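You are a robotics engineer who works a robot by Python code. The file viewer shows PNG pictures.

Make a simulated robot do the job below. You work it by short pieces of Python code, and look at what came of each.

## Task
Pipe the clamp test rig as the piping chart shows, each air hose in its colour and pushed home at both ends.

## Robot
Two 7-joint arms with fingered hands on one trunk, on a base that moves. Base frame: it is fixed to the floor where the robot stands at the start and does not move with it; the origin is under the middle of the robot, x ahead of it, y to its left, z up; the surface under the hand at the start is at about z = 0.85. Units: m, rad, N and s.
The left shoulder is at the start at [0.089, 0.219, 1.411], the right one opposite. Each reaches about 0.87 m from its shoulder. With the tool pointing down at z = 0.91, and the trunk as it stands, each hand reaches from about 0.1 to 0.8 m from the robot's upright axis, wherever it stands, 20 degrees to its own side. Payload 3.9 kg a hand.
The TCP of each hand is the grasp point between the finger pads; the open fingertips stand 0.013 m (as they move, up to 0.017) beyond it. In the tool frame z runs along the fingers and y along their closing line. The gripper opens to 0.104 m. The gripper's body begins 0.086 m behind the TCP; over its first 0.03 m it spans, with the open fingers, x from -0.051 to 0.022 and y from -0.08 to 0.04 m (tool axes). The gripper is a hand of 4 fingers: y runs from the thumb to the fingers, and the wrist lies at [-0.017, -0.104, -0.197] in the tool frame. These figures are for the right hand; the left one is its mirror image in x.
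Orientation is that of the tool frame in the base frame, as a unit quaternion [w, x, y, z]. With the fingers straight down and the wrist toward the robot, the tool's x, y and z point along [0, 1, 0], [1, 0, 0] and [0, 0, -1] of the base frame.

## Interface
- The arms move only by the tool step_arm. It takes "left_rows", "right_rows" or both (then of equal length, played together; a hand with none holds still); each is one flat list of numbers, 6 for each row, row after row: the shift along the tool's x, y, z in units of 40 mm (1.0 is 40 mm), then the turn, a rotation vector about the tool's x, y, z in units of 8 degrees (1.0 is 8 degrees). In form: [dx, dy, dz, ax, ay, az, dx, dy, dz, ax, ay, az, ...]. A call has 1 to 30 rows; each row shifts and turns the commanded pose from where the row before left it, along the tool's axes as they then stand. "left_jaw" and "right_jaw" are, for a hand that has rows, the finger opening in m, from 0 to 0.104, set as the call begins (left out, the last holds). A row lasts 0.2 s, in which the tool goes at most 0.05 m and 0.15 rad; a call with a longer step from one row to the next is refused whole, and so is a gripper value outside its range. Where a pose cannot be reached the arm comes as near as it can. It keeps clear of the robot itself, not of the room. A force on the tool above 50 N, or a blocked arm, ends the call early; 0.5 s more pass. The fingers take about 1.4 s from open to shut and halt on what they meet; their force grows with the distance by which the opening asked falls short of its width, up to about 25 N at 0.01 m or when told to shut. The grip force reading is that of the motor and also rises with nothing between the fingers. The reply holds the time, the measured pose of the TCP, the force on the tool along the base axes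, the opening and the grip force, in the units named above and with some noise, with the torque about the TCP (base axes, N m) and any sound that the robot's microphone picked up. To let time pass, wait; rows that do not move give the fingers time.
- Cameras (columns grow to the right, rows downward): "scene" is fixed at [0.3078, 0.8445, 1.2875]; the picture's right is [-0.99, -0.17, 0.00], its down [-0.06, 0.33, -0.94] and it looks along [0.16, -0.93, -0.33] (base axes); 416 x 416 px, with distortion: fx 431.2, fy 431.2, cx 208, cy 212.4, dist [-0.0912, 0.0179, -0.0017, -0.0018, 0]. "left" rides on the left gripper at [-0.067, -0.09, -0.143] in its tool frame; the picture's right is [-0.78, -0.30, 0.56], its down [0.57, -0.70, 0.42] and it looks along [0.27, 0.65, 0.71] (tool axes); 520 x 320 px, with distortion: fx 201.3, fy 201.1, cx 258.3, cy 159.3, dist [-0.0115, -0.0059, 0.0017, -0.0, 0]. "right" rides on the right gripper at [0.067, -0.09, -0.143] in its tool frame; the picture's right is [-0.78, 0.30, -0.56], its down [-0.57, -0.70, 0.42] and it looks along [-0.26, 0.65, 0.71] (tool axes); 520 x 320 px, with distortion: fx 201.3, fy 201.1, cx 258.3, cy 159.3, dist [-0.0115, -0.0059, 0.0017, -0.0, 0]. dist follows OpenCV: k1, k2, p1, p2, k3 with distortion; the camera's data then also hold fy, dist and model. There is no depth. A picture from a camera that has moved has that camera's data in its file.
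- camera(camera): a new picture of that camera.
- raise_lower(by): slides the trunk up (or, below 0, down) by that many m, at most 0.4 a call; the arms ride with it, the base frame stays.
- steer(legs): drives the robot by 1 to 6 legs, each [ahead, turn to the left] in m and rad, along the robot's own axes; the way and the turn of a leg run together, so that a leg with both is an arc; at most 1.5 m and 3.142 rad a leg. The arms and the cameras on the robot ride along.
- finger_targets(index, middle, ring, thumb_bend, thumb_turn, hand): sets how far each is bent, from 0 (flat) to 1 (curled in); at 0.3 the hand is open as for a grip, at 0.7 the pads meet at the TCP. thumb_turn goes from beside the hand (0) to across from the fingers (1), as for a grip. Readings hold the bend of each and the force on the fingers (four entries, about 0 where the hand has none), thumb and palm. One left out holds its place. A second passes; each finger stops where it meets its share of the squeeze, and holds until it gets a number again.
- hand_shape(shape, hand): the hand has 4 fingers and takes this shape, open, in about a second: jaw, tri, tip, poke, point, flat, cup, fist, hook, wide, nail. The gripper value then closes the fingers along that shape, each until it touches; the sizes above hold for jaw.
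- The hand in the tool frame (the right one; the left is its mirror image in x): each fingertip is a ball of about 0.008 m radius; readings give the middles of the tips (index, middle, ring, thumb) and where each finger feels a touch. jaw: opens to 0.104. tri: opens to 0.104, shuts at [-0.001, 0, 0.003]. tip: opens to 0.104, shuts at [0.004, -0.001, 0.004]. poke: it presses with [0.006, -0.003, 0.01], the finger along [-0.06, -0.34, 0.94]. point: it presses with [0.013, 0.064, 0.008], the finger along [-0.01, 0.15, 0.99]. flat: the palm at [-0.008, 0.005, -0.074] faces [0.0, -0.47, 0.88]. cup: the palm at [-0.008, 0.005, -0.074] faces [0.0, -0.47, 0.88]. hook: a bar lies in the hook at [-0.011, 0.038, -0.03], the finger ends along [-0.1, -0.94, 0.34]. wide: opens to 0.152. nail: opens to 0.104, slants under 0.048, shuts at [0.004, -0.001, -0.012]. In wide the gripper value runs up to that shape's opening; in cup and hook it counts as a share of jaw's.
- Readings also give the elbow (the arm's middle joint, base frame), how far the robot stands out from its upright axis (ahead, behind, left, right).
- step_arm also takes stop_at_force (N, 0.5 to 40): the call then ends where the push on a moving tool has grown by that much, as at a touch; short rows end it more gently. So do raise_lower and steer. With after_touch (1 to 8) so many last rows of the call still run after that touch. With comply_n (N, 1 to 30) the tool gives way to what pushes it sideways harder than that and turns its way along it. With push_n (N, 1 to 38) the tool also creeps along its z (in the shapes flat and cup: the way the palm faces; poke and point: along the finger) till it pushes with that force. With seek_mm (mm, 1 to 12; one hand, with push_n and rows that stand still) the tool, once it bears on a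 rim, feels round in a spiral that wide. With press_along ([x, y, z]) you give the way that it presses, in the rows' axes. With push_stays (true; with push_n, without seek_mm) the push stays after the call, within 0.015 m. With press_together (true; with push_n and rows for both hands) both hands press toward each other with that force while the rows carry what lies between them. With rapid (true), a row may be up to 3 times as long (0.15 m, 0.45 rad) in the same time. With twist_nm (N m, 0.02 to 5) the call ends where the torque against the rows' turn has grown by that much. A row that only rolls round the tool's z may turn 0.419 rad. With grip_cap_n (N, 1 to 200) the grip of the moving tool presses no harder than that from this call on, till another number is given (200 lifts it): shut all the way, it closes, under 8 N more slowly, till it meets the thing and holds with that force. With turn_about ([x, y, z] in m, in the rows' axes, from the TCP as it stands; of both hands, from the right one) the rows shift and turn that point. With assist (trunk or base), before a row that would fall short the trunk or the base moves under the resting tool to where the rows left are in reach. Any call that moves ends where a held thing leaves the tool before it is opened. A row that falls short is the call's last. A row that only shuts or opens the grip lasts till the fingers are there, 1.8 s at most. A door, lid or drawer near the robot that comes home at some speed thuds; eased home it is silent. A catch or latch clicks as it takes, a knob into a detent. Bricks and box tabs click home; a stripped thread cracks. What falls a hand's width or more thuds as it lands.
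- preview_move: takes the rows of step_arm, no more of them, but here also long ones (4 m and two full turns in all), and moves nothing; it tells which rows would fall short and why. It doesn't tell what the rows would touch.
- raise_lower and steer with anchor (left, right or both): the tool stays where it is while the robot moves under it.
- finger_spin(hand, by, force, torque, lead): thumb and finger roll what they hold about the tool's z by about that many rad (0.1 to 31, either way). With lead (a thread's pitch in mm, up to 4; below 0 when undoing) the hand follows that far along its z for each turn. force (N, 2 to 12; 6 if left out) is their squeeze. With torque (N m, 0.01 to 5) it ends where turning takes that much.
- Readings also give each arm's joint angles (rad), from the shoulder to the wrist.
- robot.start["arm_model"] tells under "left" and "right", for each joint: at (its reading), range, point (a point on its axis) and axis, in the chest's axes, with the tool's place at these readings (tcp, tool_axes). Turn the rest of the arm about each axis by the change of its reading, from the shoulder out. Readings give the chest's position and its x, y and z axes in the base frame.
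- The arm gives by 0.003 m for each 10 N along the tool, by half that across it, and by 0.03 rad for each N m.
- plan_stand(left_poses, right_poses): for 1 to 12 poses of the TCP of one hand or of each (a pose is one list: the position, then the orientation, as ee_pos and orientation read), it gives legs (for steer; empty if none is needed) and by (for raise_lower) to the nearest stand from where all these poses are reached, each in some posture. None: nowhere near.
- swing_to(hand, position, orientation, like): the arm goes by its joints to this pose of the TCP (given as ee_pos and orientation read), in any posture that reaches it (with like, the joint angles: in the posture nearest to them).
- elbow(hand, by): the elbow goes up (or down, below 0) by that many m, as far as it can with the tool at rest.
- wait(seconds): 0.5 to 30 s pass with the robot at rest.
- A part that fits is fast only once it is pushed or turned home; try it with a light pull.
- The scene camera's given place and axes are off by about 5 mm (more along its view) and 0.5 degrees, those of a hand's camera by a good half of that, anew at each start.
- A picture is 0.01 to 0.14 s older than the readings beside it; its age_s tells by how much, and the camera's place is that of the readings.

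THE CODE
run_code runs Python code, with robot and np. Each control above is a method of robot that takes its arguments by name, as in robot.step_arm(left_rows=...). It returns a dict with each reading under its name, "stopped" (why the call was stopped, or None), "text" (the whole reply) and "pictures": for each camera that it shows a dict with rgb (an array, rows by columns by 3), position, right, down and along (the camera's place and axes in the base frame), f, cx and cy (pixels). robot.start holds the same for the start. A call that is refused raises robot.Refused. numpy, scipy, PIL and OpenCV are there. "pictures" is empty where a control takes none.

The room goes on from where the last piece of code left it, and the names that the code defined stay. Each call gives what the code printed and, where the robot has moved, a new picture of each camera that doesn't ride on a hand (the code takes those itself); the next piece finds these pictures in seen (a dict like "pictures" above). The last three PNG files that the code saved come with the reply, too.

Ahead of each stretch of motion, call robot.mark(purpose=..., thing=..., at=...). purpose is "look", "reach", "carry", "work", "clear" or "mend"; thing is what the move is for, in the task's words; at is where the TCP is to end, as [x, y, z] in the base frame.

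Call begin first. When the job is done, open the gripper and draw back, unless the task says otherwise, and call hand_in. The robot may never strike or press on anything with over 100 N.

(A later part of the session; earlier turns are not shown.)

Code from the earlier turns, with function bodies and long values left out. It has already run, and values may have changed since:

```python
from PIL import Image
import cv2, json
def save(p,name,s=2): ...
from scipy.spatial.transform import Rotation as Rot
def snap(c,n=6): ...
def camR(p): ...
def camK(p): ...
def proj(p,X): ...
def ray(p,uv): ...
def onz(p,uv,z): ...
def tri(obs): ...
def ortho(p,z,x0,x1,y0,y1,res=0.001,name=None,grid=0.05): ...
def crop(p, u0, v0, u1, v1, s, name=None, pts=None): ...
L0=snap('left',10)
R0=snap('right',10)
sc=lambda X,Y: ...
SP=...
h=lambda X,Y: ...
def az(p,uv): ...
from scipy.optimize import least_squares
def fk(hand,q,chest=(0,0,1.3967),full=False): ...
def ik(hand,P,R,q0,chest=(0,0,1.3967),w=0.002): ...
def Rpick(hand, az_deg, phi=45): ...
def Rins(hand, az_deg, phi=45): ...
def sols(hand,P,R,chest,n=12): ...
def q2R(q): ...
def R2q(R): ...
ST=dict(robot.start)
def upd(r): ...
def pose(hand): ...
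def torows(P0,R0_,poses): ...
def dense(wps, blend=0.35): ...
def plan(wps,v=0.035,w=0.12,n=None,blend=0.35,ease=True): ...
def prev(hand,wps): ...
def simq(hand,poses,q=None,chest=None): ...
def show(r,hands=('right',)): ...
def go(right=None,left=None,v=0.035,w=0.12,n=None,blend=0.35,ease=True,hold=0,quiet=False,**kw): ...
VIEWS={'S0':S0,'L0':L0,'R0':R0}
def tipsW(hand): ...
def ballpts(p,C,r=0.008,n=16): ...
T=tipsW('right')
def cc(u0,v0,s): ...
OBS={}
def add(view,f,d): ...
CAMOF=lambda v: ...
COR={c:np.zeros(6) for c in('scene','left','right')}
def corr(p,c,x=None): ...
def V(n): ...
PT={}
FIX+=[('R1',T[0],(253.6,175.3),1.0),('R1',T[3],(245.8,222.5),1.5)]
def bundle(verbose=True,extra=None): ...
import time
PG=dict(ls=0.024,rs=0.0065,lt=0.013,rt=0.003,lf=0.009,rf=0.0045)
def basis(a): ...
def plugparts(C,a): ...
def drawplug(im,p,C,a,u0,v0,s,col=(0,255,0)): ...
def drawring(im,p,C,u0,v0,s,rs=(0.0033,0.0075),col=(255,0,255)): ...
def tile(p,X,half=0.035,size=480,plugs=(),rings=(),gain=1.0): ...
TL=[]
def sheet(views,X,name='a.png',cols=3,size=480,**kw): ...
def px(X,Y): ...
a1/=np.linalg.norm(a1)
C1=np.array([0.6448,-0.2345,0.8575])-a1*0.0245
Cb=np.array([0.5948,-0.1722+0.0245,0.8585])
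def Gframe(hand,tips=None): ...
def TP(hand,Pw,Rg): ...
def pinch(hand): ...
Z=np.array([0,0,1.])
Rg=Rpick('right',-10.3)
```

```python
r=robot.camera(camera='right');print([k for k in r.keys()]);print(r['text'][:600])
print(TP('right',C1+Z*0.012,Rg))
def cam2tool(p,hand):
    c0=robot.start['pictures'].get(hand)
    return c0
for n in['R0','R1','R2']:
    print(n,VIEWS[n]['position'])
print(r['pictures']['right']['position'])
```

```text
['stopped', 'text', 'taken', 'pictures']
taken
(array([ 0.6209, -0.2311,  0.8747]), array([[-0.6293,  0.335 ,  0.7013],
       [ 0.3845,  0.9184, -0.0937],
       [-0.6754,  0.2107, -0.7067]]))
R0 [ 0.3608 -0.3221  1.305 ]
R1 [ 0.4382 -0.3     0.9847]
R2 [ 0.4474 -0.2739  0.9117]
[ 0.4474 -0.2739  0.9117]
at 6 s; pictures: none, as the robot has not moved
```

```python
MNT={}
for hd,p in(('right',R0),('left',L0)):
    P=np.array(robot.start[hd+'_ee_pos']);R=q2R(robot.start[hd+'_orientation']);MNT[hd]=(R.T@(p['position']-P),camR(p)@R);print(hd,MNT[hd])
def toolofcam(p,hand):
    R=camR(p).T@MNT[hand][1]; return p['position']-R@MNT[hand][0],R
def refresh(hand):
    p=robot.camera(camera=hand)['pictures'][hand];P,R=toolofcam(p,hand);ST[hand+'_ee_pos']=P.tolist();ST[hand+'_orientation']=R2q(R);return P,R
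print(refresh('right'))
def go(right=None,left=None,v=0.035,w=0.12,n=None,blend=0.35,ease=True,hold=0,quiet=False,**kw):
    wp={k:x for k,x in (('right',right),('left',left)) if x is not None}
    for k in wp: refresh(k)
    N=n or max(len(plan([pose(k)]+x,v,w,None,blend,ease)) for k,x in wp.items())
    PL={k:plan([pose(k)]+x,v,w,N,blend,ease) for k,x in wp.items()}
    rows={k:torows(*pose(k),PL[k])+[0.]*6*hold for k in wp}
    tot=N+hold;nc=int(np.ceil(tot/30));m=int(np.ceil(tot/nc))
    for i in range(0,tot,m):
        r=upd(robot.step_arm(**{k+'_rows':rows[k][6*i:6*(i+m)] for k in wp},**kw))
        if r['stopped']: break
    if not quiet: show(r,tuple(wp))
    for k,x in wp.items():
        P,R=pose(k); e=(P-np.array(x[-1][0]))*1000; a=np.degrees(Rot.from_matrix(R@x[-1][1].T).as_rotvec())
        if not quiet or np.linalg.norm(e)>3 or np.linalg.norm(a)>2: print('  err',k,e.round(1),a.round(1),r['stopped'])
    return r
r=go(right=[TP('right',C1-Z*0.001,Rg)],v=0.003,ease=False,stop_at_force=2.5)
print(tipsW('right'),pinch('right')[0])
VIEWS['R3']=snap('right',4)
sheet(['R3'],C1,plugs=[(C1,a1)],size=700,gain=1.4)
```

```text
right (array([ 0.0663, -0.09  , -0.1425]), array([[-0.7756,  0.296 , -0.5575],
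       [-0.5726, -0.7014,  0.4243],
       [-0.2654,  0.6484,  0.7136]]))
left (array([-0.0661, -0.0903, -0.1429]), array([[-0.7761, -0.2946,  0.5576],
       [ 0.5715, -0.7022,  0.4245],
       [ 0.2665,  0.6482,  0.7133]]))
(array([ 0.6193, -0.2298,  0.8758]), array([[-0.6261,  0.3328,  0.7051],
       [ 0.3861,  0.918 , -0.0904],
       [-0.6774,  0.2157, -0.7033]]))
t 7.3 stopped stopped in row 5 (right hand): the force on the tool changed by as much as was asked; the commanded pose now lies on the row's line, as far along as the tool got chest [-0.0, -0.0006, 1.3967] out [0.684, 0.235, 0.41, 0.473]
  right pos [0.6231, -0.2305, 0.8662] F [0.0, -0.1, 0.4] T [-0.02, -0.03, 0.03] open 0.0232 grip 0.1
    q [0.319, 0.749, -0.927, 1.326, 0.929, 0.079, -0.948] elbow [0.1797, -0.3951, 1.1902] ff [0.0, 0.0, 0.0, 0.0, 1.1, 0.0]
    tips [[0.0082, 0.0181, 0.0039], [-0.0113, -0.0035, -0.0457], [-0.0301, -0.007, -0.0539], [-0.0013, -0.0191, 0.0029]]
  >> ["right joints allow a turn about the tool's z of: [1.745, -1.222]", "stopped in row 5 (right hand): the force on the tool changed by as much as was asked; the commanded pose now lies on the row's line, as far along as the tool got"]
  err right [2.2 0.6 4.5] [ 0.1 -0.1 -0. ] stopped in row 5 (right hand): the force on the tool changed by as much as was asked; the commanded pose now lies on the row's line, as far along as the tool got
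[[ 0.6268 -0.2111  0.8617]
 [ 0.597  -0.2338  0.9054]
 [ 0.6018 -0.2435  0.9231]
 [ 0.6195 -0.2488  0.861 ]] [ 0.6232 -0.2299  0.8614]
at 7 s; pictures: scene, a.png
```

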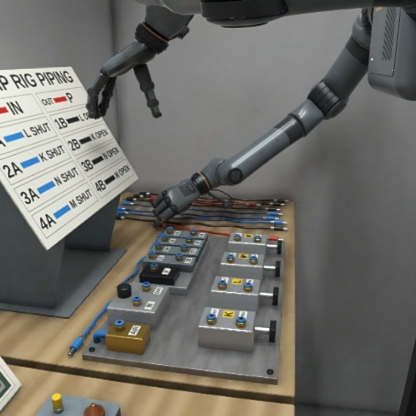

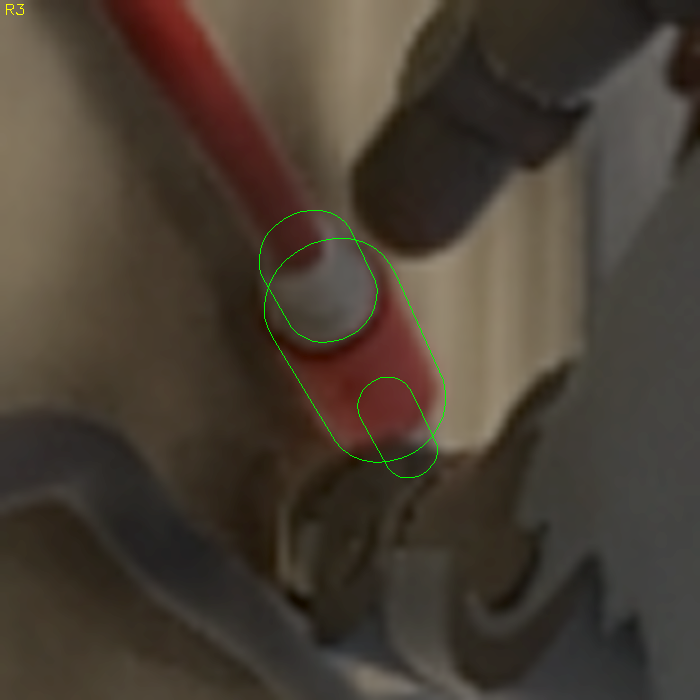

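```python
print(pose('right'))
print(toolofcam(VIEWS['R3'],'right'))
print(fk('right',np.array(ST['right_joint angles']),np.array(ST['chest position'])))
print(toolofcam(VIEWS['R1'],'right')[0],'reading was [0.5997, -0.2363, 0.9305]')
for i in range(3):
    p=robot.camera(camera='right')['pictures']['right'];print(p['position'],p['along'],p['age_s'])
print(R0['position'],R0['right'],R0['down'],R0['along'])
```

```text
(array([ 0.6231, -0.2305,  0.8662]), array([[-0.6284,  0.3354,  0.7019],
       [ 0.3858,  0.9179, -0.0932],
       [-0.6755,  0.2122, -0.7062]]))
(array([ 0.622, -0.231,  0.866]), array([[-0.6281,  0.3328,  0.7034],
       [ 0.3843,  0.9187, -0.0915],
       [-0.6767,  0.2128, -0.7049]]))
(array([ 0.6222, -0.2314,  0.8657]), array([[-0.6276,  0.3335,  0.7034],
       [ 0.3841,  0.9186, -0.0928],
       [-0.6771,  0.212 , -0.7047]]))
[ 0.5989 -0.2367  0.9302] reading was [0.5997, -0.2363, 0.9305]
[ 0.4502 -0.2752  0.9024] [ 0.8844  0.4283 -0.1854] 0.016
[ 0.4502 -0.2752  0.9024] [ 0.8844  0.4283 -0.1854] 0.016
[ 0.4502 -0.2752  0.9024] [ 0.8844  0.4283 -0.1854] 0.016
[ 0.3608 -0.3221  1.305 ] [ 0.296  -0.7757  0.5575] [-0.7014 -0.5726 -0.4243] [ 0.6483 -0.2654 -0.7135]
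at 7 s; pictures: none, as the robot has not moved
```

```python
_go=go
def go(*a,**k):
    r=_go(*a,**k)
    for hd in('right','left'): refresh(hd)
    return r
refresh('right')
Pw,_=pinch('right')
r=go(right=[TP('right',[C1[0],C1[1],0.8605],Rg)],n=1,hold=4,right_jaw=0.0)
VIEWS['R4']=snap('right',4);print(pinch('right'))
robot.mark(purpose='carry',thing='red air hose, first plug',at=[0.54,0.22,0.93])
r=go(right=[TP('right',C1+[-0.005,0,0.05],Rg)],v=0.012)
VIEWS['R5']=snap('right',4);VIEWS['S5']=snap('scene',4);VIEWS['L5']=snap('left',4)
Pw,Rw=pinch('right');print(Pw,Rw)
Cn=Pw+C1-np.array([C1[0],C1[1],0.8605])
sheet([('R4',C1),('R5',Cn),('S5',Cn),('L5',Cn)],C1,plugs=[(C1,a1),(Cn,a1)],size=600,cols=2,gain=1.4,half=0.045)
```

```text
t 8.8 stopped None chest [-0.0003, -0.0005, 1.3968] out [0.684, 0.235, 0.41, 0.472]
  right pos [0.6231, -0.23, 0.8691] F [0.3, 0.6, 2.8] T [-0.05, 0.27, -0.02] open 0.008 grip 19.8
    q [0.304, 0.738, -0.895, 1.337, 0.918, 0.058, -0.958] elbow [0.1766, -0.3953, 1.1844] ff [0.1, 0.0, 0.0, 0.0, 0.0, 0.1]
    tips [[0.0069, -0.0002, 0.0004], [-0.0118, -0.0033, -0.0501], [-0.0302, -0.0066, -0.0579], [-0.0043, -0.0014, -0.0019]]
  >> ["right joints allow a turn about the tool's z of: [1.571, -1.222]"]
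  err right [2.2 1.1 3.4] [ 0.1 -0.2 -0.3] None
(array([ 0.6202, -0.2297,  0.8661]), array([[-0.4039, -0.4378,  0.8032],
       [-0.8701,  0.4549, -0.1896],
       [-0.2824, -0.7755, -0.5647]]))
t 9.8 stopped stopped in row 1 (right hand): the held thing left the tool; the commanded pose is now the measured one chest [-0.0002, -0.0006, 1.3967] out [0.684, 0.235, 0.41, 0.472]
  right pos [0.621, -0.2304, 0.8647] F [0.1, -1.0, 0.3] T [-0.02, 0.01, -0.01] open 0.0 grip 24.8
    q [0.305, 0.738, -0.904, 1.33, 0.922, 0.061, -0.956] elbow [0.1761, -0.3943, 1.187] ff [0.1, 0.0, 0.0, 0.0, 0.1, 0.0]
    tips [[0.0074, -0.0017, 0.0022], [-0.0113, -0.004, -0.0465], [-0.0293, -0.007, -0.0543], [-0.0039, -0.0005, 0.0017]]
  >> ["right joints allow a turn about the tool's z of: [1.571, -1.222]", 'stopped in row 1 (right hand): the held thing left the tool; the commanded pose is now the measured one']
  err right [  5.1   0.7 -48. ] [-0.1  0.1 -0.2] stopped in row 1 (right hand): the held thing left the tool; the commanded pose is now the measured one
[ 0.6195 -0.2314  0.8618] [[-0.2719 -0.6306  0.7269]
 [-0.9525  0.2839 -0.11  ]
 [-0.137  -0.7223 -0.6778]]
at 10 s; pictures: scene, a.png
```

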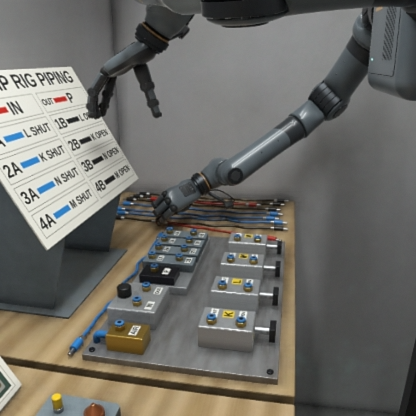

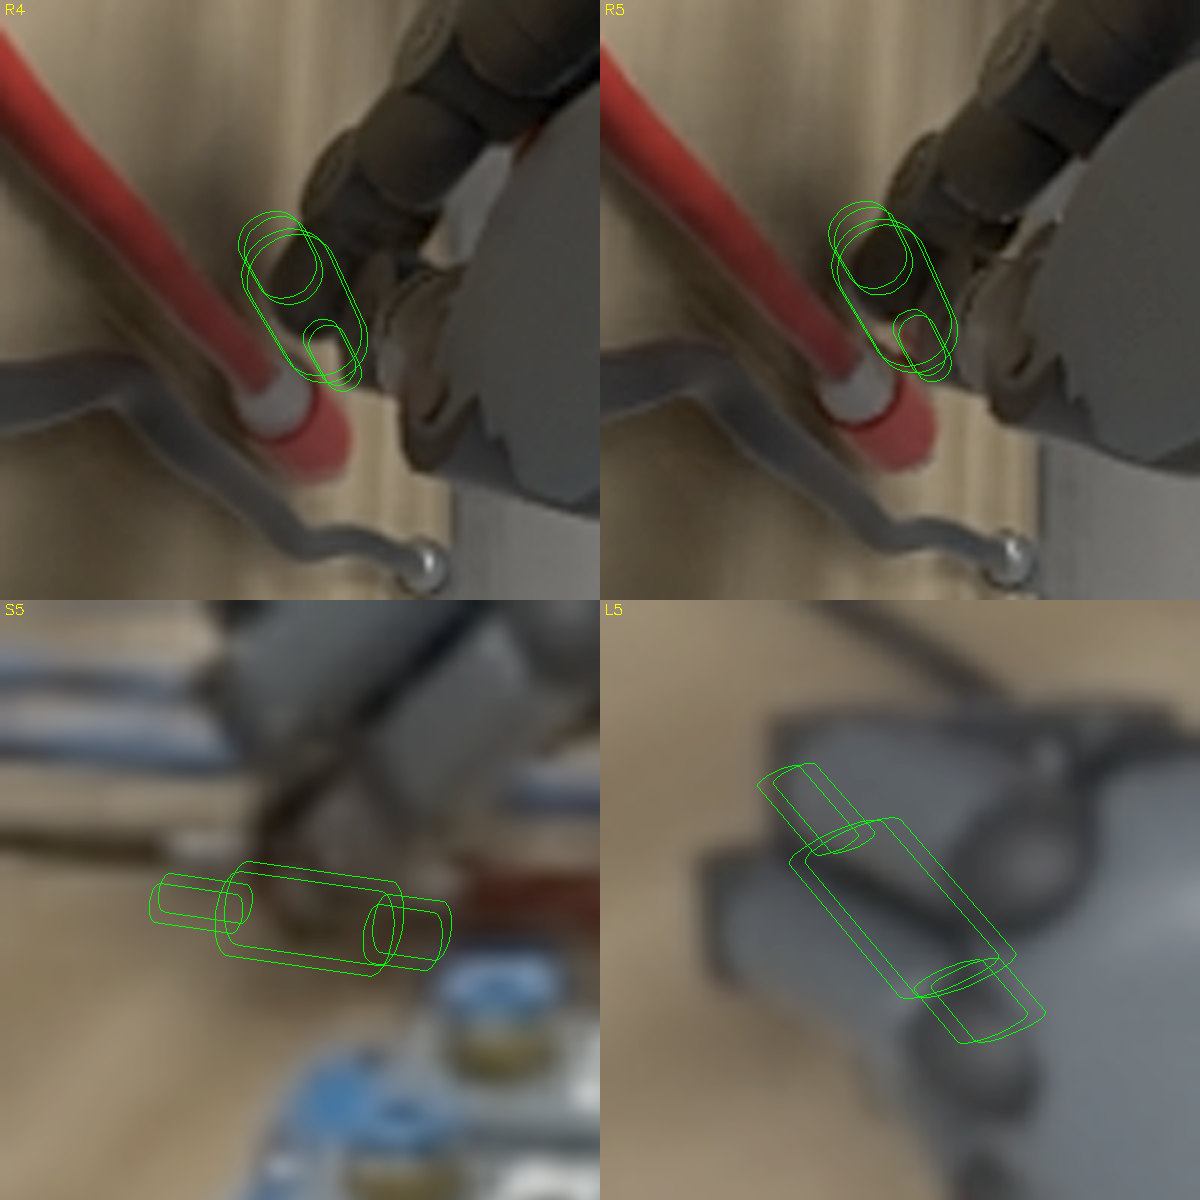

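```python
print(ST['right_bend'])
robot.mark(purpose='mend',thing='red air hose, far plug',at=[0.622,-0.24,0.885])
r=go(right=[TP('right',[0.620,-0.232,0.875],Rg),TP('right',[0.619,-0.238,0.882],Rg)],n=3,right_jaw=0.022,grip_cap_n=9,hold=1)
print(ST['right_bend'])
r=upd(robot.finger_targets(hand='right',thumb_turn=0.92));show(r);print(r['right_bend']);refresh('right')
VIEWS['R6']=snap('right',4);VIEWS['S6']=snap('scene',4)
Cg=np.array([0.618,-0.245,0.8575])
sheet(['R6','R5','S6'],Cg,plugs=[(Cg,(0.95,-0.3,0))],size=480,gain=1.4,half=0.04)
```

```text
[0.72, 0.94, 0.96, 0.7, 1.0]
t 10.9 stopped None chest [-0.0001, -0.0007, 1.3967] out [0.684, 0.235, 0.41, 0.485]
  right pos [0.6192, -0.2391, 0.8858] F [0.2, -0.6, -0.9] T [-0.02, 0.02, 0.06] open 0.0212 grip 0.1
    q [0.265, 0.78, -0.84, 1.421, 0.899, 0.003, -0.942] elbow [0.1629, -0.4052, 1.1925] ff [0.0, 0.0, 0.0, 0.1, 0.1, 0.0]
    tips [[0.0083, 0.017, 0.0044], [-0.0112, -0.003, -0.0464], [-0.03, -0.0066, -0.0537], [0.0002, -0.0197, 0.0034]]
  >> ["right joints allow a turn about the tool's z of: [1.396, -1.222]"]
  err right [ 0.  -0.2 -1.4] [-0.1  0.2 -0.4] None
[0.62, 0.93, 0.95, 0.62, 1.0]
t 11.8 stopped None chest [-0.0, -0.0005, 1.3967] out [0.684, 0.235, 0.41, 0.484]
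  right pos [0.6194, -0.2388, 0.8858] F [-0.3, 0.0, 0.2] T [-0.02, -0.01, 0.0] open 0.0237 grip 0.0
    q [0.265, 0.78, -0.84, 1.419, 0.899, 0.003, -0.942] elbow [0.1629, -0.4052, 1.1925] ff [0.0, 0.0, 0.0, 0.0, 0.0, 0.1]
    tips [[0.0083, 0.017, 0.0044], [-0.0112, -0.003, -0.0464], [-0.03, -0.0066, -0.0537], [0.0098, -0.0205, 0.003]]
[0.62, 0.93, 0.95, 0.61, 0.94]
at 12 s; pictures: scene, a.png
```

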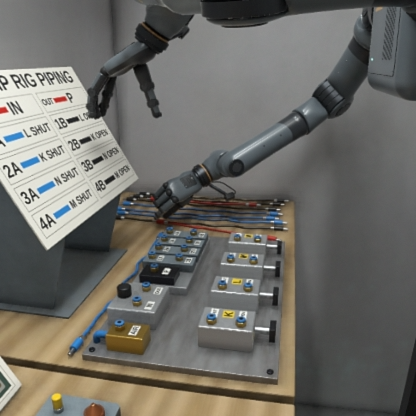

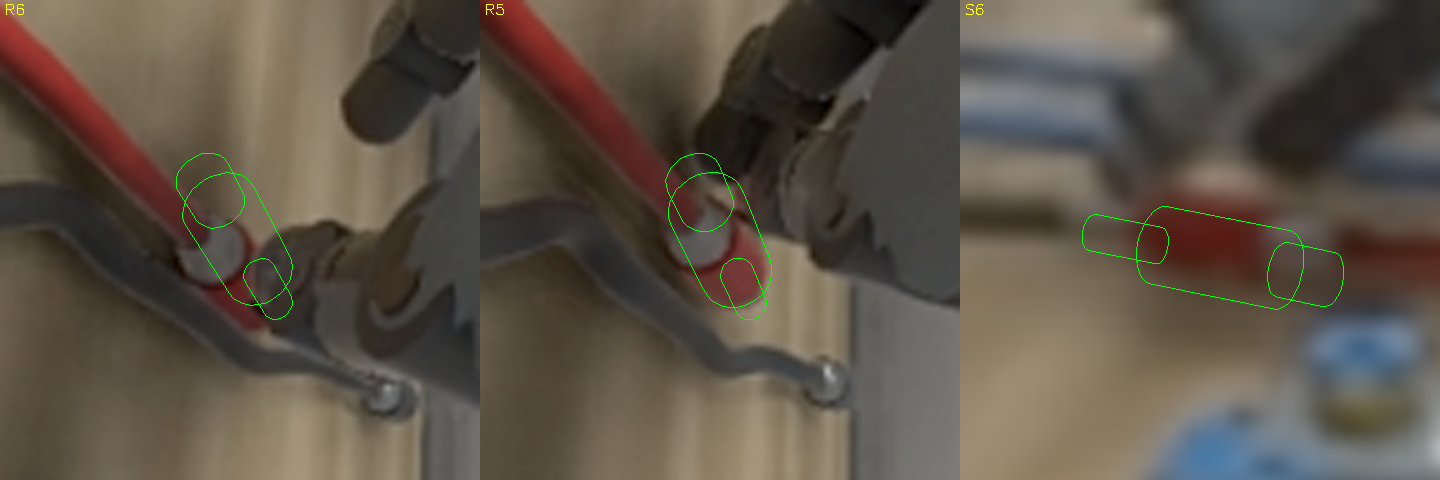

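```python
def azv(a): return np.array([np.cos(np.radians(a)),np.sin(np.radians(a)),0])
print('ferrule rear',onz(V('R6'),px(200,232)[1],0.857),'hose',onz(V('R6'),px(100,125)[1],0.854),onz(V('R6'),px(10,28)[1],0.854))
for q in[(50,208),(150,287),(250,358),(330,372)]: print('black',onz(V('R6'),px(*q)[1],0.854))
print('scene sleeve',onz(V('S6'),px(1210,232)[1],0.8575))
Cg=np.array([0.619,-0.2545,0.857]);PG['rs']=0.0062
VIEWS['L6']=snap('left',4)
sheet(['R6','S6','L6'],Cg,plugs=[(Cg,azv(-21))],size=480,gain=1.4,half=0.04)
save(VIEWS['R6'],'b.png',2)
```

```text
ferrule rear [ 0.6008 -0.2473  0.857 ] hose [ 0.5688 -0.2395  0.854 ] [ 0.5442 -0.2356  0.854 ]
black [ 0.56   -0.2535  0.854 ]
black [ 0.5914 -0.2578  0.854 ]
black [ 0.6385 -0.2629  0.854 ]
black [ 0.6959 -0.2599  0.854 ]
scene sleeve [ 0.6228 -0.2563  0.8575]
at 12 s; pictures: a.png, b.png
```

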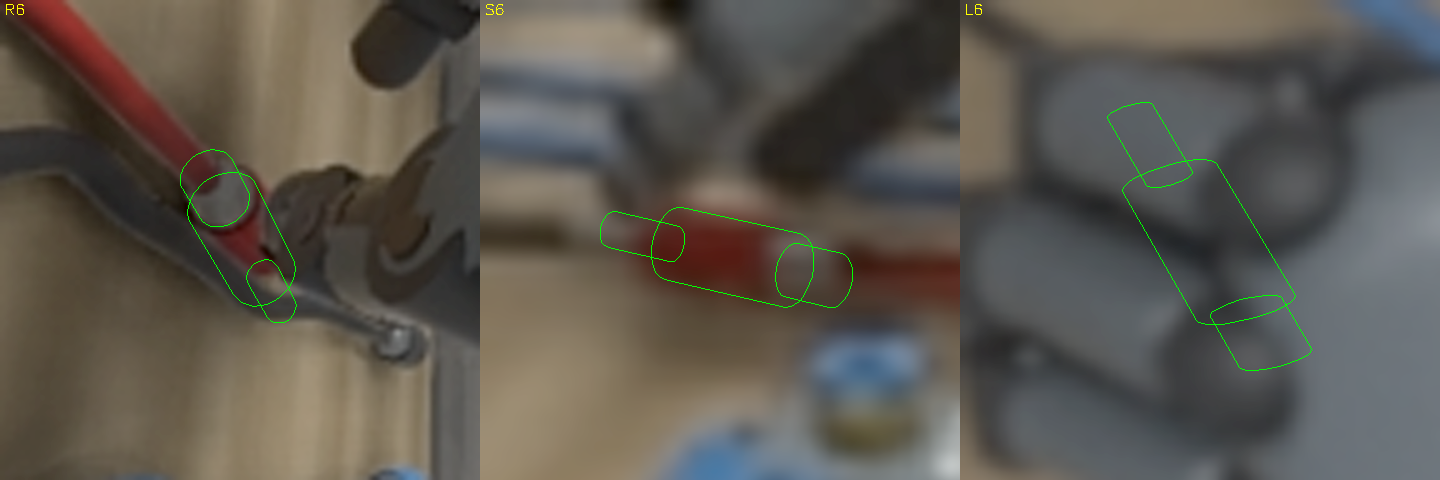

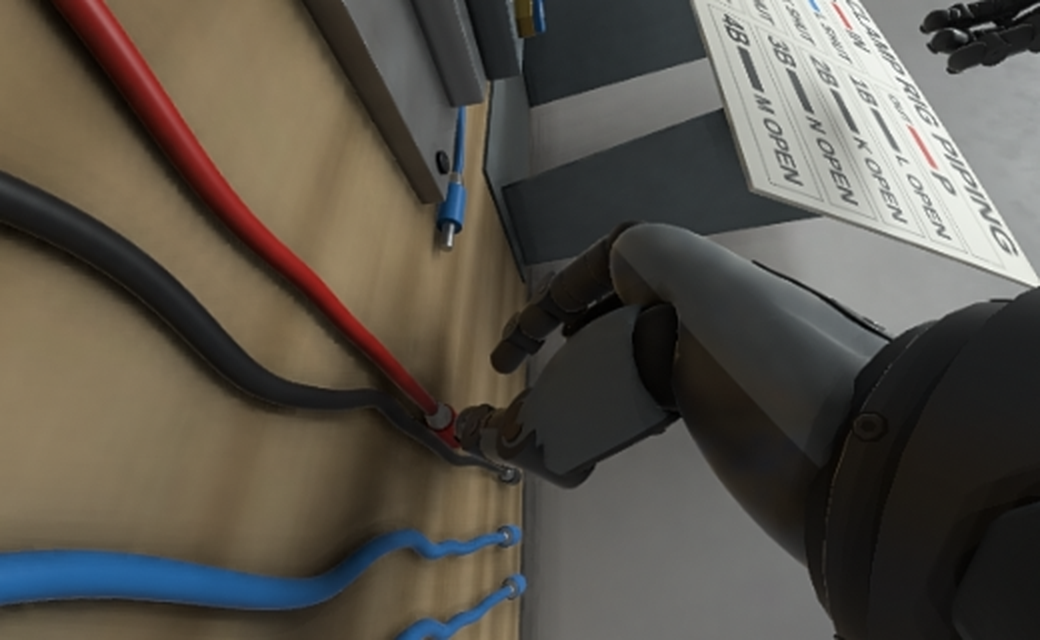

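```python
def Gframe(hand,tips=None):
    m=1 if hand=='right' else -1
    if tips is None: i,t=np.array([m*0.008,0.0142,0.004]),np.array([m*0.0056,-0.0148,0.003])
    else: i,t=np.array(tips[0]),np.array(tips[3])
    return (i+t)/2,np.eye(3)
r=upd(robot.finger_targets(hand='right',thumb_turn=0.945));print(r['right_fingertips'],r['right_bend']);refresh('right')
th=np.array(r['right_fingertips'][3])
def TT(Tw,R): return np.array(Tw)-R@th,R   # pose that puts the thumb ball at Tw
Cg=np.array([0.620,-0.2535,0.857]);n=azv(-19+90);Rg=Rpick('right',-15)
A=Cg-n*0.0155;A[2]=0.8675
B=A+n*0.016;Cc=A+n*0.024;Cc[2]=0.8635
r=go(right=[TT(A+Z*0.012,Rg),TT(A,Rg)],v=0.012,blend=0.3)
print(tipsW('right')[[0,3]])
r=go(right=[TT(B,Rg),TT(Cc,Rg)],v=0.006,ease=False)
print(tipsW('right')[[0,3]])
VIEWS['R7']=snap('right',4);VIEWS['S7']=snap('scene',4)
Cg2=np.array([0.622,-0.232,0.857])
sheet(['R7','S7'],Cg2,plugs=[(Cg2,azv(-12))],size=600,gain=1.4,half=0.04)
```

```text
[[0.0083, 0.017, 0.0044], [-0.0112, -0.003, -0.0464], [-0.03, -0.0066, -0.0537], [0.0066, -0.0212, 0.0026]] [0.62, 0.93, 0.95, 0.6, 0.96]
t 14.0 stopped None chest [-0.0002, -0.0006, 1.3967] out [0.684, 0.235, 0.41, 0.482]
  right pos [0.6233, -0.2473, 0.8765] F [0.8, -0.4, -0.3] T [0.0, 0.02, 0.01] open 0.0235 grip 0.0
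    q [0.325, 0.785, -0.887, 1.389, 0.81, -0.133, -0.993] elbow [0.1802, -0.4065, 1.1947] ff [0.0, 0.0, 0.1, 0.0, 0.0, 0.0]
    tips [[0.0083, 0.017, 0.0044], [-0.0112, -0.003, -0.0464], [-0.03, -0.0066, -0.0537], [0.0066, -0.0212, 0.0026]]
  >> ["right joints allow a turn about the tool's z of: [1.396, -4.189]"]
  err right [0.1 1.1 2.5] [-0.2 -0.1  0.5] None
[[ 0.6253 -0.2321  0.8669]
 [ 0.6156 -0.269   0.8696]]
t 15.4 stopped None chest [-0.0017, -0.0, 1.3968] out [0.682, 0.235, 0.41, 0.463]
  right pos [0.6311, -0.2259, 0.8747] F [-1.0, -2.3, 8.6] T [-0.23, 0.1, -0.01] open 0.0271 grip 4.5
    q [0.319, 0.693, -0.834, 1.351, 0.731, -0.176, -0.984] elbow [0.1824, -0.3842, 1.1801] ff [0.1, 0.0, 0.0, 0.0, 9.0, 0.0]
    tips [[0.0083, 0.017, 0.0044], [-0.0112, -0.003, -0.0464], [-0.03, -0.0066, -0.0537], [0.0059, -0.0236, 0.0032]]
  >> ["right joints allow a turn about the tool's z of: [1.396, -4.189]"]
  err right [ 0.1 -0.2  4.7] [-0.1 -0.3 -0.1] None
[[ 0.6328 -0.2102  0.8654]
 [ 0.623  -0.2496  0.8681]]
at 15 s; pictures: scene, a.png
```

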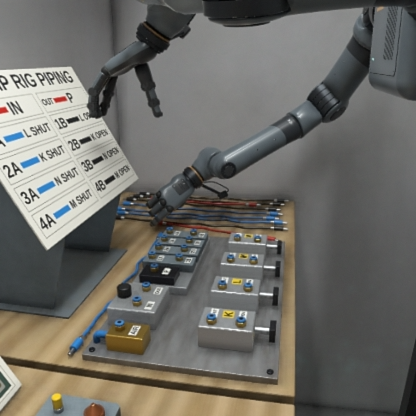

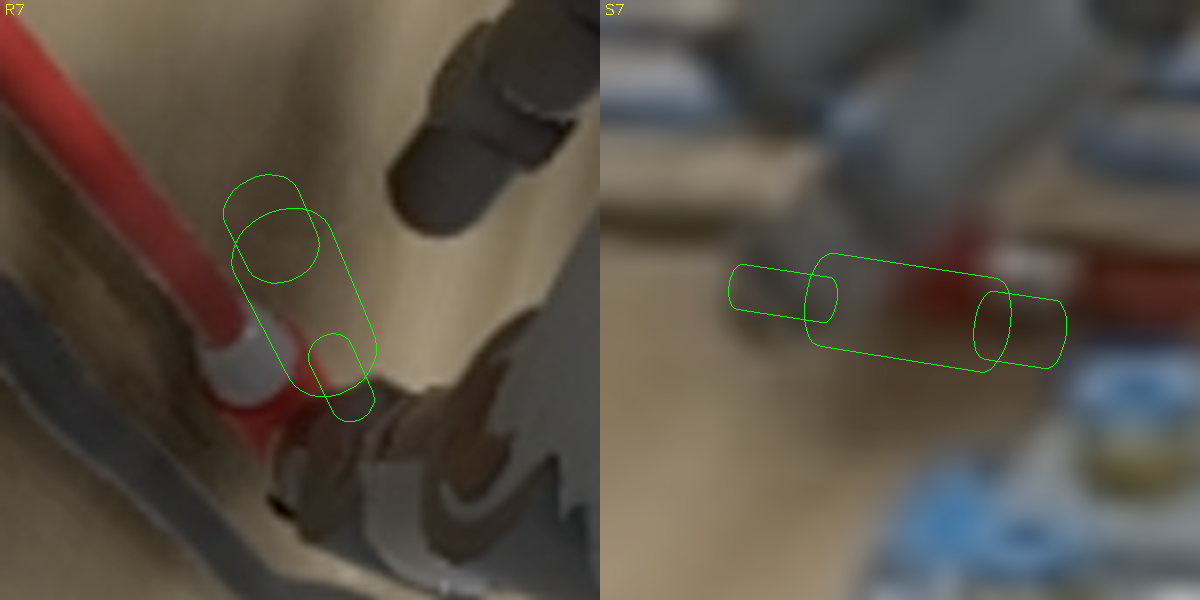

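```python
print('ferrule rear',onz(V('R7'),px(228,333)[1],0.857))
Tw=tipsW('right')[3];print(Tw)
def rel(hand,d): 
    P,R=pose(hand);return (P+np.array(d,float),R)
# the commanded pose lies 4.7 mm under the measured one
r=go(right=[rel('right',n*0.004+Z*0.003),rel('right',n*0.02+Z*0.0035)],v=0.006,ease=False)
print(tipsW('right')[[0,3]])
r=go(right=[rel('right',Z*0.012),rel('right',Z*0.014-n*0.018)],v=0.012,ease=False,hold=1)
print(tipsW('right')[[0,3]])
VIEWS['R8']=snap('right',4);VIEWS['S8']=snap('scene',4)
sheet(['R8','S8'],Cg2,plugs=[(Cg2,azv(-12))],size=600,gain=1.4,half=0.04)
```

```text
ferrule rear [ 0.604 -0.242  0.857]
[ 0.623  -0.2496  0.8681]
t 16.7 stopped None chest [-0.0003, 0.0008, 1.3975] out [0.683, 0.235, 0.41, 0.45]
  right pos [0.6384, -0.206, 0.8762] F [-0.2, -1.9, 4.9] T [-0.12, 0.01, 0.0] open 0.0266 grip 2.7
    q [0.321, 0.634, -0.803, 1.337, 0.677, -0.215, -0.972] elbow [0.1842, -0.3695, 1.1743] ff [0.0, 0.0, 0.0, 0.0, 5.9, 0.0]
    tips [[0.0083, 0.017, 0.0044], [-0.0112, -0.003, -0.0464], [-0.03, -0.0066, -0.0537], [0.0049, -0.0241, 0.004]]
  >> ["right joints allow a turn about the tool's z of: [1.222, -4.014]"]
  err right [ 0.9  2.4 -1.8] [ 0.1  0.2 -0.1] None
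[[ 0.6398 -0.19    0.8664]
 [ 0.6312 -0.2302  0.8691]]
t 17.7 stopped None chest [0.0005, -0.0001, 1.3973] out [0.684, 0.235, 0.409, 0.469]
  right pos [0.6324, -0.2234, 0.8865] F [0.5, -0.7, 0.0] T [0.02, 0.01, 0.0] open 0.0232 grip 0.0
    q [0.304, 0.71, -0.81, 1.407, 0.71, -0.211, -0.958] elbow [0.1765, -0.3896, 1.1831] ff [0.0, 0.0, 0.0, 0.0, 0.1, 0.1]
    tips [[0.0083, 0.017, 0.0044], [-0.0112, -0.003, -0.0464], [-0.03, -0.0066, -0.0537], [0.0077, -0.0213, 0.0039]]
  >> ["right joints allow a turn about the tool's z of: [1.222, -4.189]"]
  err right [ 0.2  0.7 -2.9] [ 0.4 -0.1 -0.1] None
[[ 0.6337 -0.2056  0.8775]
 [ 0.6239 -0.2427  0.8781]]
at 18 s; pictures: scene, a.png
```

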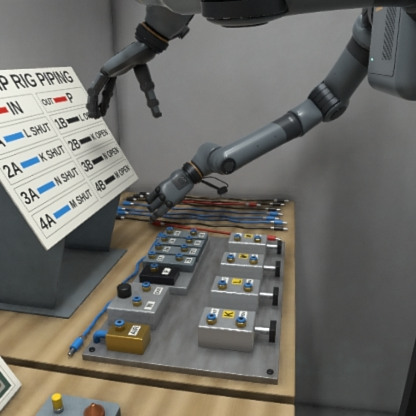

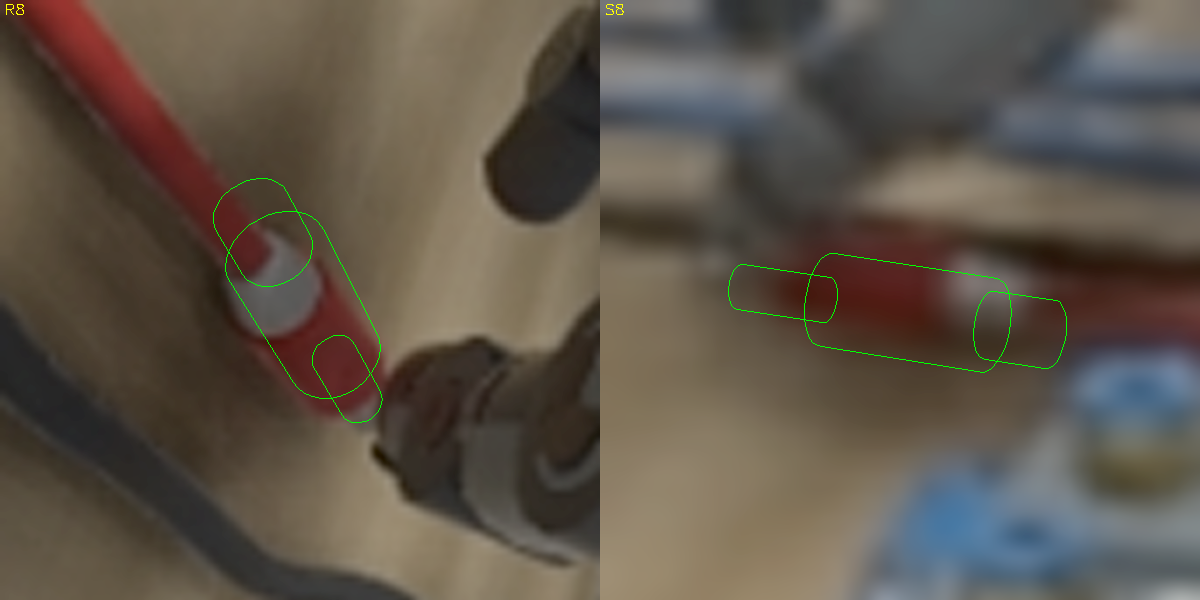

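```python
from scipy.optimize import minimize
from scipy.ndimage import gaussian_filter
def rays(p,u0,v0,n,ss):
    g=(np.arange(n*ss)+0.5)/ss-0.5;U,W=np.meshgrid(u0+g,v0+g)
    nn=cv2.undistortPoints(np.stack([U.ravel(),W.ravel()],1)[:,None,:],camK(p),np.array(p['dist'],float))[:,0]
    D=np.c_[nn,np.ones(len(nn))]@camR(p);return D/np.linalg.norm(D,axis=1)[:,None]
def hitcyl(O,D,C,a,s0,s1,r):
    o=O-C;oa=o@a;da=D@a;op=o-oa*a;Dp=D-np.outer(da,a)
    A=np.einsum('ij,ij->i',Dp,Dp)+1e-12;B=Dp@op;disc=B*B-A*(op@op-r*r);ok=disc>0;sq=np.sqrt(np.where(ok,disc,0))
    t0=(-B-sq)/A;t1=(-B+sq)/A;da=np.where(np.abs(da)<1e-9,1e-9,da);ta=(s0-oa)/da;tb=(s1-oa)/da
    lo=np.maximum(t0,np.minimum(ta,tb));hi=np.minimum(t1,np.maximum(ta,tb));return np.where(ok&(lo<hi)&(lo>0),lo,np.inf)
def hitball(O,D,C,r):
    o=O-C;B=D@o;disc=B*B-(o@o-r*r);return np.where(disc>0,-B-np.sqrt(np.abs(disc)),np.inf)
def render(O,D,C,a,hose=0.012):
    g=PG;h2=g['ls']/2
    col=np.minimum(hitcyl(O,D,C,a,-h2,h2,g['rs']),hitcyl(O,D,C,a,-h2-g['lf']-hose,-h2,0.003))
    met=hitcyl(O,D,C,a,h2,h2+g['lt'],g['rt'])
    for k,r in enumerate((0.0052,0.0046,0.004,0.0034)): met=np.minimum(met,hitcyl(O,D,C,a,-h2-g['lf']*(k+1)/4,-h2,r))
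    return col,met
def feat(rgb,colour):
    x=rgb.astype(np.float32);R,G,B=x[...,0],x[...,1],x[...,2];s=R+G+B+20
    if colour=='red': return np.clip(((R-G)/s-0.08)/0.17,0,1)
    if colour=='blue': return np.clip(((B-R)/s-0.04)/0.15,0,1)
    L=s-20;Lb=np.percentile(L,60);return np.clip((0.68*Lb-L)/(0.33*Lb),0,1)*np.clip((0.13-(R-B)/s)/0.06,0,1)
def fitplug(views,C0,a0,colour,flat=True,occ=None,rad=0.03,verbose=True,prior=None):
    C0=np.array(C0,float);a0,u,w=basis(a0);data=[]
    for v in views:
        p=V(v);uv=proj(p,C0)[0];d=(C0-p['position'])@camR(p)[2];n=int(max(14,2*rad*p['f']/d));ss=3 if n<50 else 2
        u0=int(uv[0]-n/2);v0=int(uv[1]-n/2);big=cv2.copyMakeBorder(p['rgb'],200,200,200,200,cv2.BORDER_REPLICATE)
        F=feat(big[v0+200:v0+200+n,u0+200:u0+200+n],colour);D=rays(p,u0,v0,n,ss)
        ob=np.full(len(D),np.inf)
        for (Cb,rb) in (occ or {}).get(v,[]): ob=np.minimum(ob,hitball(p['position'],D,Cb,rb))
        data.append((p['position'],D,F,n,ss,ob,{'R':0.6,'S':0.7,'L':1.2}[v[0]]))
    def un(x):
        if flat: return C0+np.array([x[0],x[1],0])*0.001,Rot.from_rotvec([0,0,x[2]*0.05]).apply(a0)
        a=a0+0.05*(x[3]*u+x[4]*w);return C0+x[:3]*0.001,a/np.linalg.norm(a)
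    def cost(x,ex=0):
        C,a=un(x);c=0
        for O,D,F,n,ss,ob,sg in data:
            col,met=render(O,D,C,a);m=((col<met)&np.isfinite(col));hid=(ob<np.minimum(col,met)) if colour!='black' else np.isfinite(ob)
            m=gaussian_filter((m&~hid).reshape(n,ss,n,ss).mean((1,3)),sg+ex);W=1-gaussian_filter(np.isfinite(ob).reshape(n,ss,n,ss).mean((1,3)),1)*(1 if colour=='black' else 0.5)
            c+=np.sum(W*(m-(gaussian_filter(F,ex) if ex else F))**2)
        return c+(np.sum((x/np.array(prior))**2) if prior is not None else 0)
    k=3 if flat else 5;x=np.zeros(k)
    for ex,st in((2,3),(0,1)):
        x=minimize(cost,x,args=(ex,),method='Nelder-Mead',options=dict(initial_simplex=np.vstack([x,x+st*np.eye(k)]),xatol=0.05,fatol=0.02,maxfev=350)).x
    C,a=un(x)
    if verbose: print('fit',C,'axis',a,'az',round(np.degrees(np.arctan2(a[1],a[0])),1),'cost',round(cost(x),1))
    return C,a
t0=time.time();T=tipsW('right')
C1,a1=fitplug(['R8','S8'],[0.625,-0.2365,0.857],azv(-13),'red',occ={'R8':[(T[3],0.009)]});print(time.time()-t0)
print(fitplug(['R1','R0','R2','R3'],[0.6207,-0.2301,0.8575],azv(-10),'red',flat=False))
print(fitplug(['R1','R0'],Cb,azv(-90),'blue',flat=False))
sheet(['R8','S8'],C1,plugs=[(C1,a1)],size=500,gain=1.4,half=0.04)
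```

```text
fit [ 0.625  -0.2346  0.857 ] axis [ 0.9915 -0.1301  0.    ] az -7.5 cost 159.3
2.009885311126709
fit [ 0.622  -0.2299  0.8565] axis [ 0.9699 -0.2391  0.0463] az -13.9 cost 382.0
(array([ 0.622 , -0.2299,  0.8565]), array([ 0.9699, -0.2391,  0.0463]))
fit [ 0.5974 -0.1459  0.8558] axis [ 0.0808 -0.9934 -0.0815] az -85.4 cost 37.6
(array([ 0.5974, -0.1459,  0.8558]), array([ 0.0808, -0.9934, -0.0815]))
at 18 s; pictures: a.png
```

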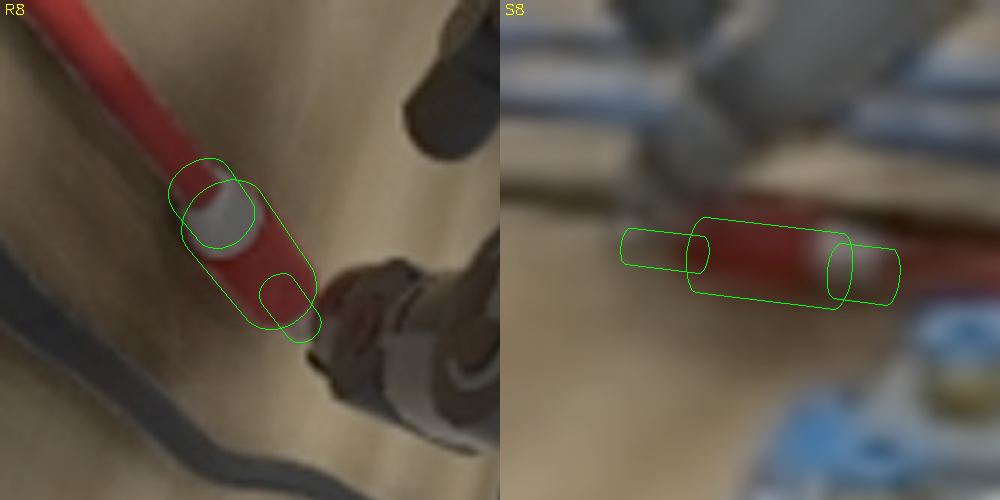

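```python
robot.mark(purpose='reach',thing='red air hose, far plug',at=[0.627,-0.235,0.865])
C1=np.array([0.627,-0.235,0.8562]);a1=azv(-10);Rg=Rpick('right',-10)
tp=np.array(ST['right_fingertips']);mid=(tp[0]+tp[3])/2
def TM(Pw,R): return np.array(Pw)-R@mid,R
r=go(right=[TM(C1+Z*0.014,Rg),TM(C1,Rg)],v=0.004,ease=False,stop_at_force=2.5)
print(tipsW('right')[[0,3]])
VIEWS['R9']=snap('right',4)
r=upd(robot.finger_targets(hand='right',index=0.72,thumb_bend=0.72,thumb_turn=0.945));show(r);print(r['right_bend']);refresh('right')
print(tipsW('right')[[0,3]])
VIEWS['R10']=snap('right',4)
sheet(['R9','R10'],C1,plugs=[(C1,a1)],size=600,gain=1.4,half=0.035)
```

```text
t 19.9 stopped stopped in row 7 (right hand): the force on the tool changed by as much as was asked; the commanded pose now lies on the row's line, as far along as the tool got chest [0.0004, 0.0003, 1.3973] out [0.684, 0.235, 0.41, 0.48]
  right pos [0.6317, -0.2321, 0.8676] F [-0.1, 0.1, 0.5] T [-0.03, -0.03, -0.02] open 0.0233 grip 0.1
    q [0.483, 0.833, -1.124, 1.335, 0.976, -0.016, -1.021] elbow [0.2098, -0.4074, 1.2214] ff [0.0, 0.1, 0.0, 0.0, 0.1, 0.0]
    tips [[0.0083, 0.017, 0.0044], [-0.0112, -0.003, -0.0464], [-0.03, -0.0066, -0.0537], [0.0068, -0.0211, 0.0033]]
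  >> ["right joints allow a turn about the tool's z of: [1.745, -0.873]", "stopped in row 7 (right hand): the force on the tool changed by as much as was asked; the commanded pose now lies on the row's line, as far along as the tool got"]
  err right [1.6 1.3 2.8] [-0.  -0.1 -0.4] stopped in row 7 (right hand): the force on the tool changed by as much as was asked; the commanded pose now lies on the row's line, as far along as the tool got
[[ 0.6297 -0.2159  0.8585]
 [ 0.6232 -0.2534  0.8603]]
t 21.2 stopped None chest [0.0005, 0.0002, 1.3973] out [0.684, 0.235, 0.41, 0.48]
  right pos [0.6318, -0.2324, 0.8676] F [-0.3, 0.3, 1.3] T [0.0, 0.01, 0.0] open 0.0085 grip 4.5
    q [0.485, 0.834, -1.127, 1.333, 0.977, -0.014, -1.021] elbow [0.2152, -0.4102, 1.2195] ff [4.7, 0.0, 0.0, 0.0, 4.6, 0.1]
    tips [[0.0081, 0.0144, 0.0038], [-0.0112, -0.003, -0.0464], [-0.03, -0.0066, -0.0537], [0.0055, -0.0094, 0.0033]]
[0.65, 0.93, 0.95, 0.68, 0.98]
[[ 0.629  -0.2188  0.8591]
 [ 0.6262 -0.2424  0.8612]]
at 21 s; pictures: scene, a.png
```

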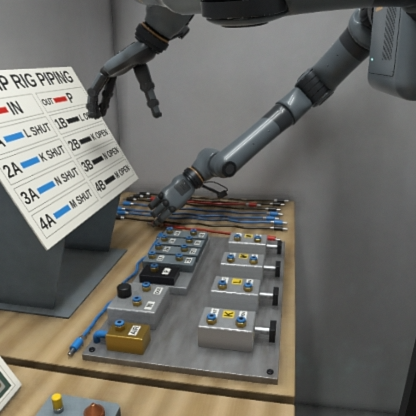

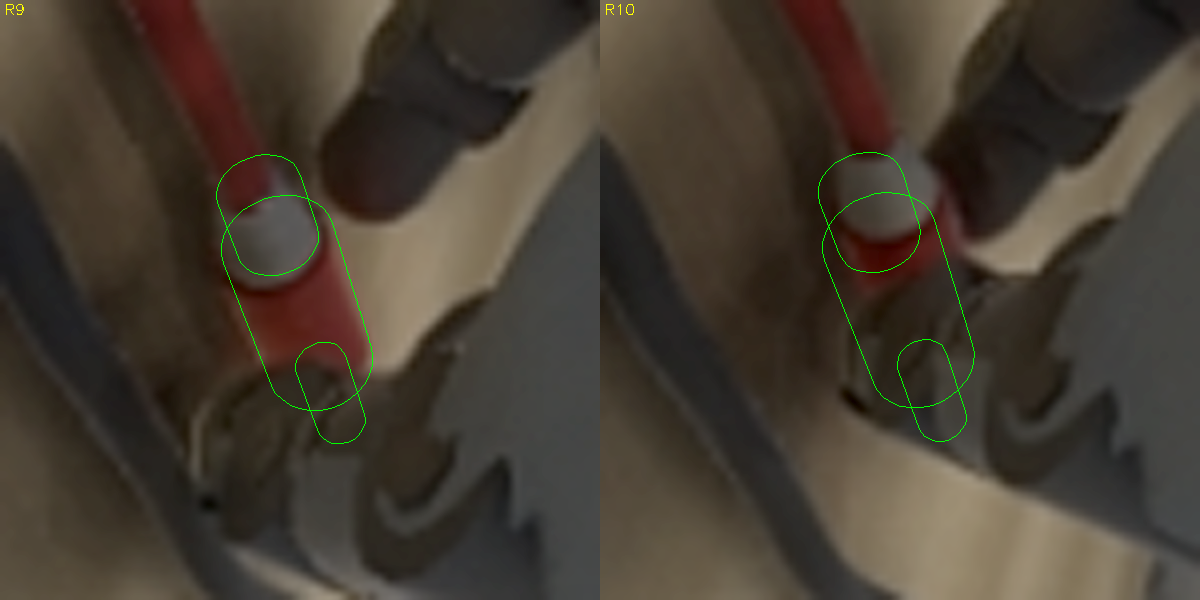

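```python
robot.mark(purpose='carry',thing='red air hose, first plug',at=[0.54,0.22,0.93])
r=go(right=[rel('right',[0,0,0.02]),rel('right',[-0.015,0.005,0.07])],v=0.015,hold=1)
VIEWS['R11']=snap('right',4);VIEWS['S11']=snap('scene',4)
Pw,Rw=pinch('right');print(Pw)
Cn=Pw-Z*0.003
sheet(['R11','S11'],Cn,plugs=[(Cn,a1)],size=600,gain=1.4,half=0.045)
```

```text
t 22.4 stopped stopped in row 4 (right hand): the held thing left the tool; the commanded pose is now the measured one chest [0.001, -0.0007, 1.3962] out [0.685, 0.235, 0.41, 0.49]
  right pos [0.6292, -0.2327, 0.8873] F [0.5, 0.3, 0.0] T [-0.01, 0.02, 0.02] open 0.0005 grip 0.1
    q [0.443, 0.864, -1.052, 1.412, 0.93, -0.073, -1.0] elbow [0.2033, -0.4178, 1.2216] ff [0.0, 0.0, 0.1, 0.0, 0.1, 0.2]
    tips [[0.008, 0.009, 0.0033], [-0.0112, -0.003, -0.0464], [-0.03, -0.0066, -0.0537], [0.0072, -0.0065, 0.0021]]
  >> ["right joints allow a turn about the tool's z of: [1.571, -4.189]", 'stopped in row 4 (right hand): the held thing left the tool; the commanded pose is now the measured one']
  err right [ 14.8  -4.2 -50.1] [-0.1 -0.2 -0.1] stopped in row 4 (right hand): the held thing left the tool; the commanded pose is now the measured one
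[ 0.627  -0.2306  0.8805]
at 22 s; pictures: scene, a.png
```

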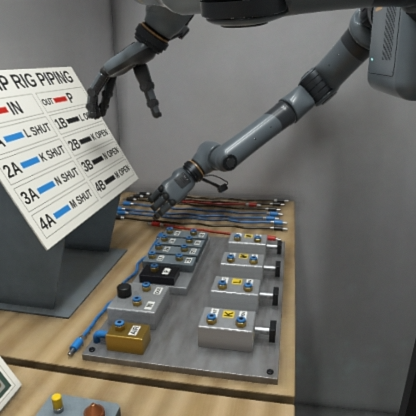

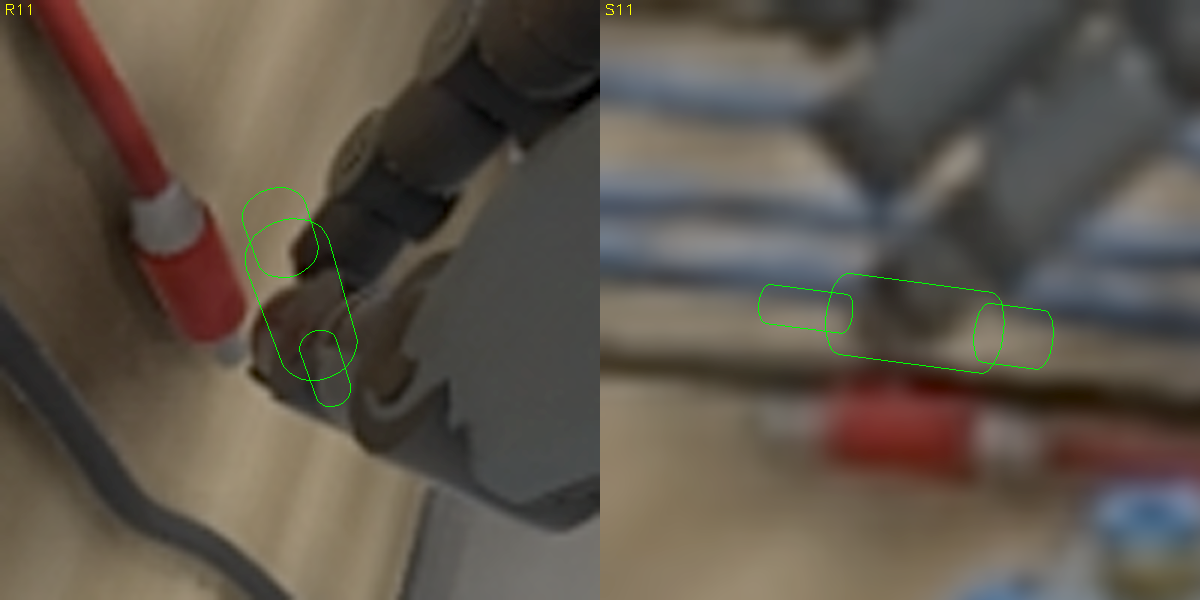

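```python
T=tipsW('right')
C1,a1=fitplug(['R11','S11'],[0.628,-0.229,0.856],azv(-8),'red',occ={'R11':[(T[3],0.009)]})
robot.mark(purpose='mend',thing='red air hose, far plug',at=[float(x) for x in C1+[0.004,0,0.008]])
r=upd(robot.finger_targets(hand='right',index=0.61,thumb_bend=0.62,thumb_turn=0.935));print(r['right_fingertips'],r['right_bend']);refresh('right')
tp=np.array(ST['right_fingertips']);mid=(tp[0]+tp[3])/2
Rg=Rpick('right',np.degrees(np.arctan2(a1[1],a1[0])))
r=go(right=[TM(C1+Z*0.014,Rg),TM(C1-Z*0.004,Rg)],v=0.004,ease=False,stop_at_force=4)
print(tipsW('right')[[0,3]])
VIEWS['R12']=snap('right',4)
sheet(['R11','R12'],C1,plugs=[(C1,a1)],size=600,gain=1.5,half=0.035)
```

```text
fit [ 0.6292 -0.2278  0.856 ] axis [ 0.9854 -0.1701  0.    ] az -9.8 cost 114.8
[[0.0082, 0.019, 0.0036], [-0.0112, -0.003, -0.0464], [-0.03, -0.0066, -0.0537], [0.0091, -0.0201, 0.0029]] [0.62, 0.93, 0.95, 0.62, 0.95]
t 25.7 stopped stopped in row 8 (right hand): the force on the tool changed by as much as was asked; the commanded pose now lies on the row's line, as far along as the tool got chest [0.0001, -0.0004, 1.3967] out [0.684, 0.235, 0.41, 0.475]
  right pos [0.635, -0.2254, 0.8691] F [0.9, -0.4, 1.4] T [-0.04, -0.01, 0.01] open 0.0245 grip 1.3
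    q [0.513, 0.826, -1.157, 1.316, 0.981, -0.005, -1.007] elbow [0.2206, -0.4026, 1.2236] ff [0.1, 0.0, 0.0, 0.0, 2.2, 0.0]
    tips [[0.0095, 0.0205, 0.0039], [-0.0112, -0.003, -0.0464], [-0.03, -0.0066, -0.0537], [0.0078, -0.0206, 0.0033]]
  >> ["right joints allow a turn about the tool's z of: [1.745, -0.873]", "stopped in row 8 (right hand): the force on the tool changed by as much as was asked; the commanded pose now lies on the row's line, as far along as the tool got"]
  err right [2.  2.5 8.7] [ 0.  -0.1 -0.1] stopped in row 8 (right hand): the force on the tool changed by as much as was asked; the commanded pose now lies on the row's line, as far along as the tool got
[[ 0.6331 -0.2079  0.859 ]
 [ 0.6268 -0.2485  0.8606]]
at 26 s; pictures: scene, a.png
```

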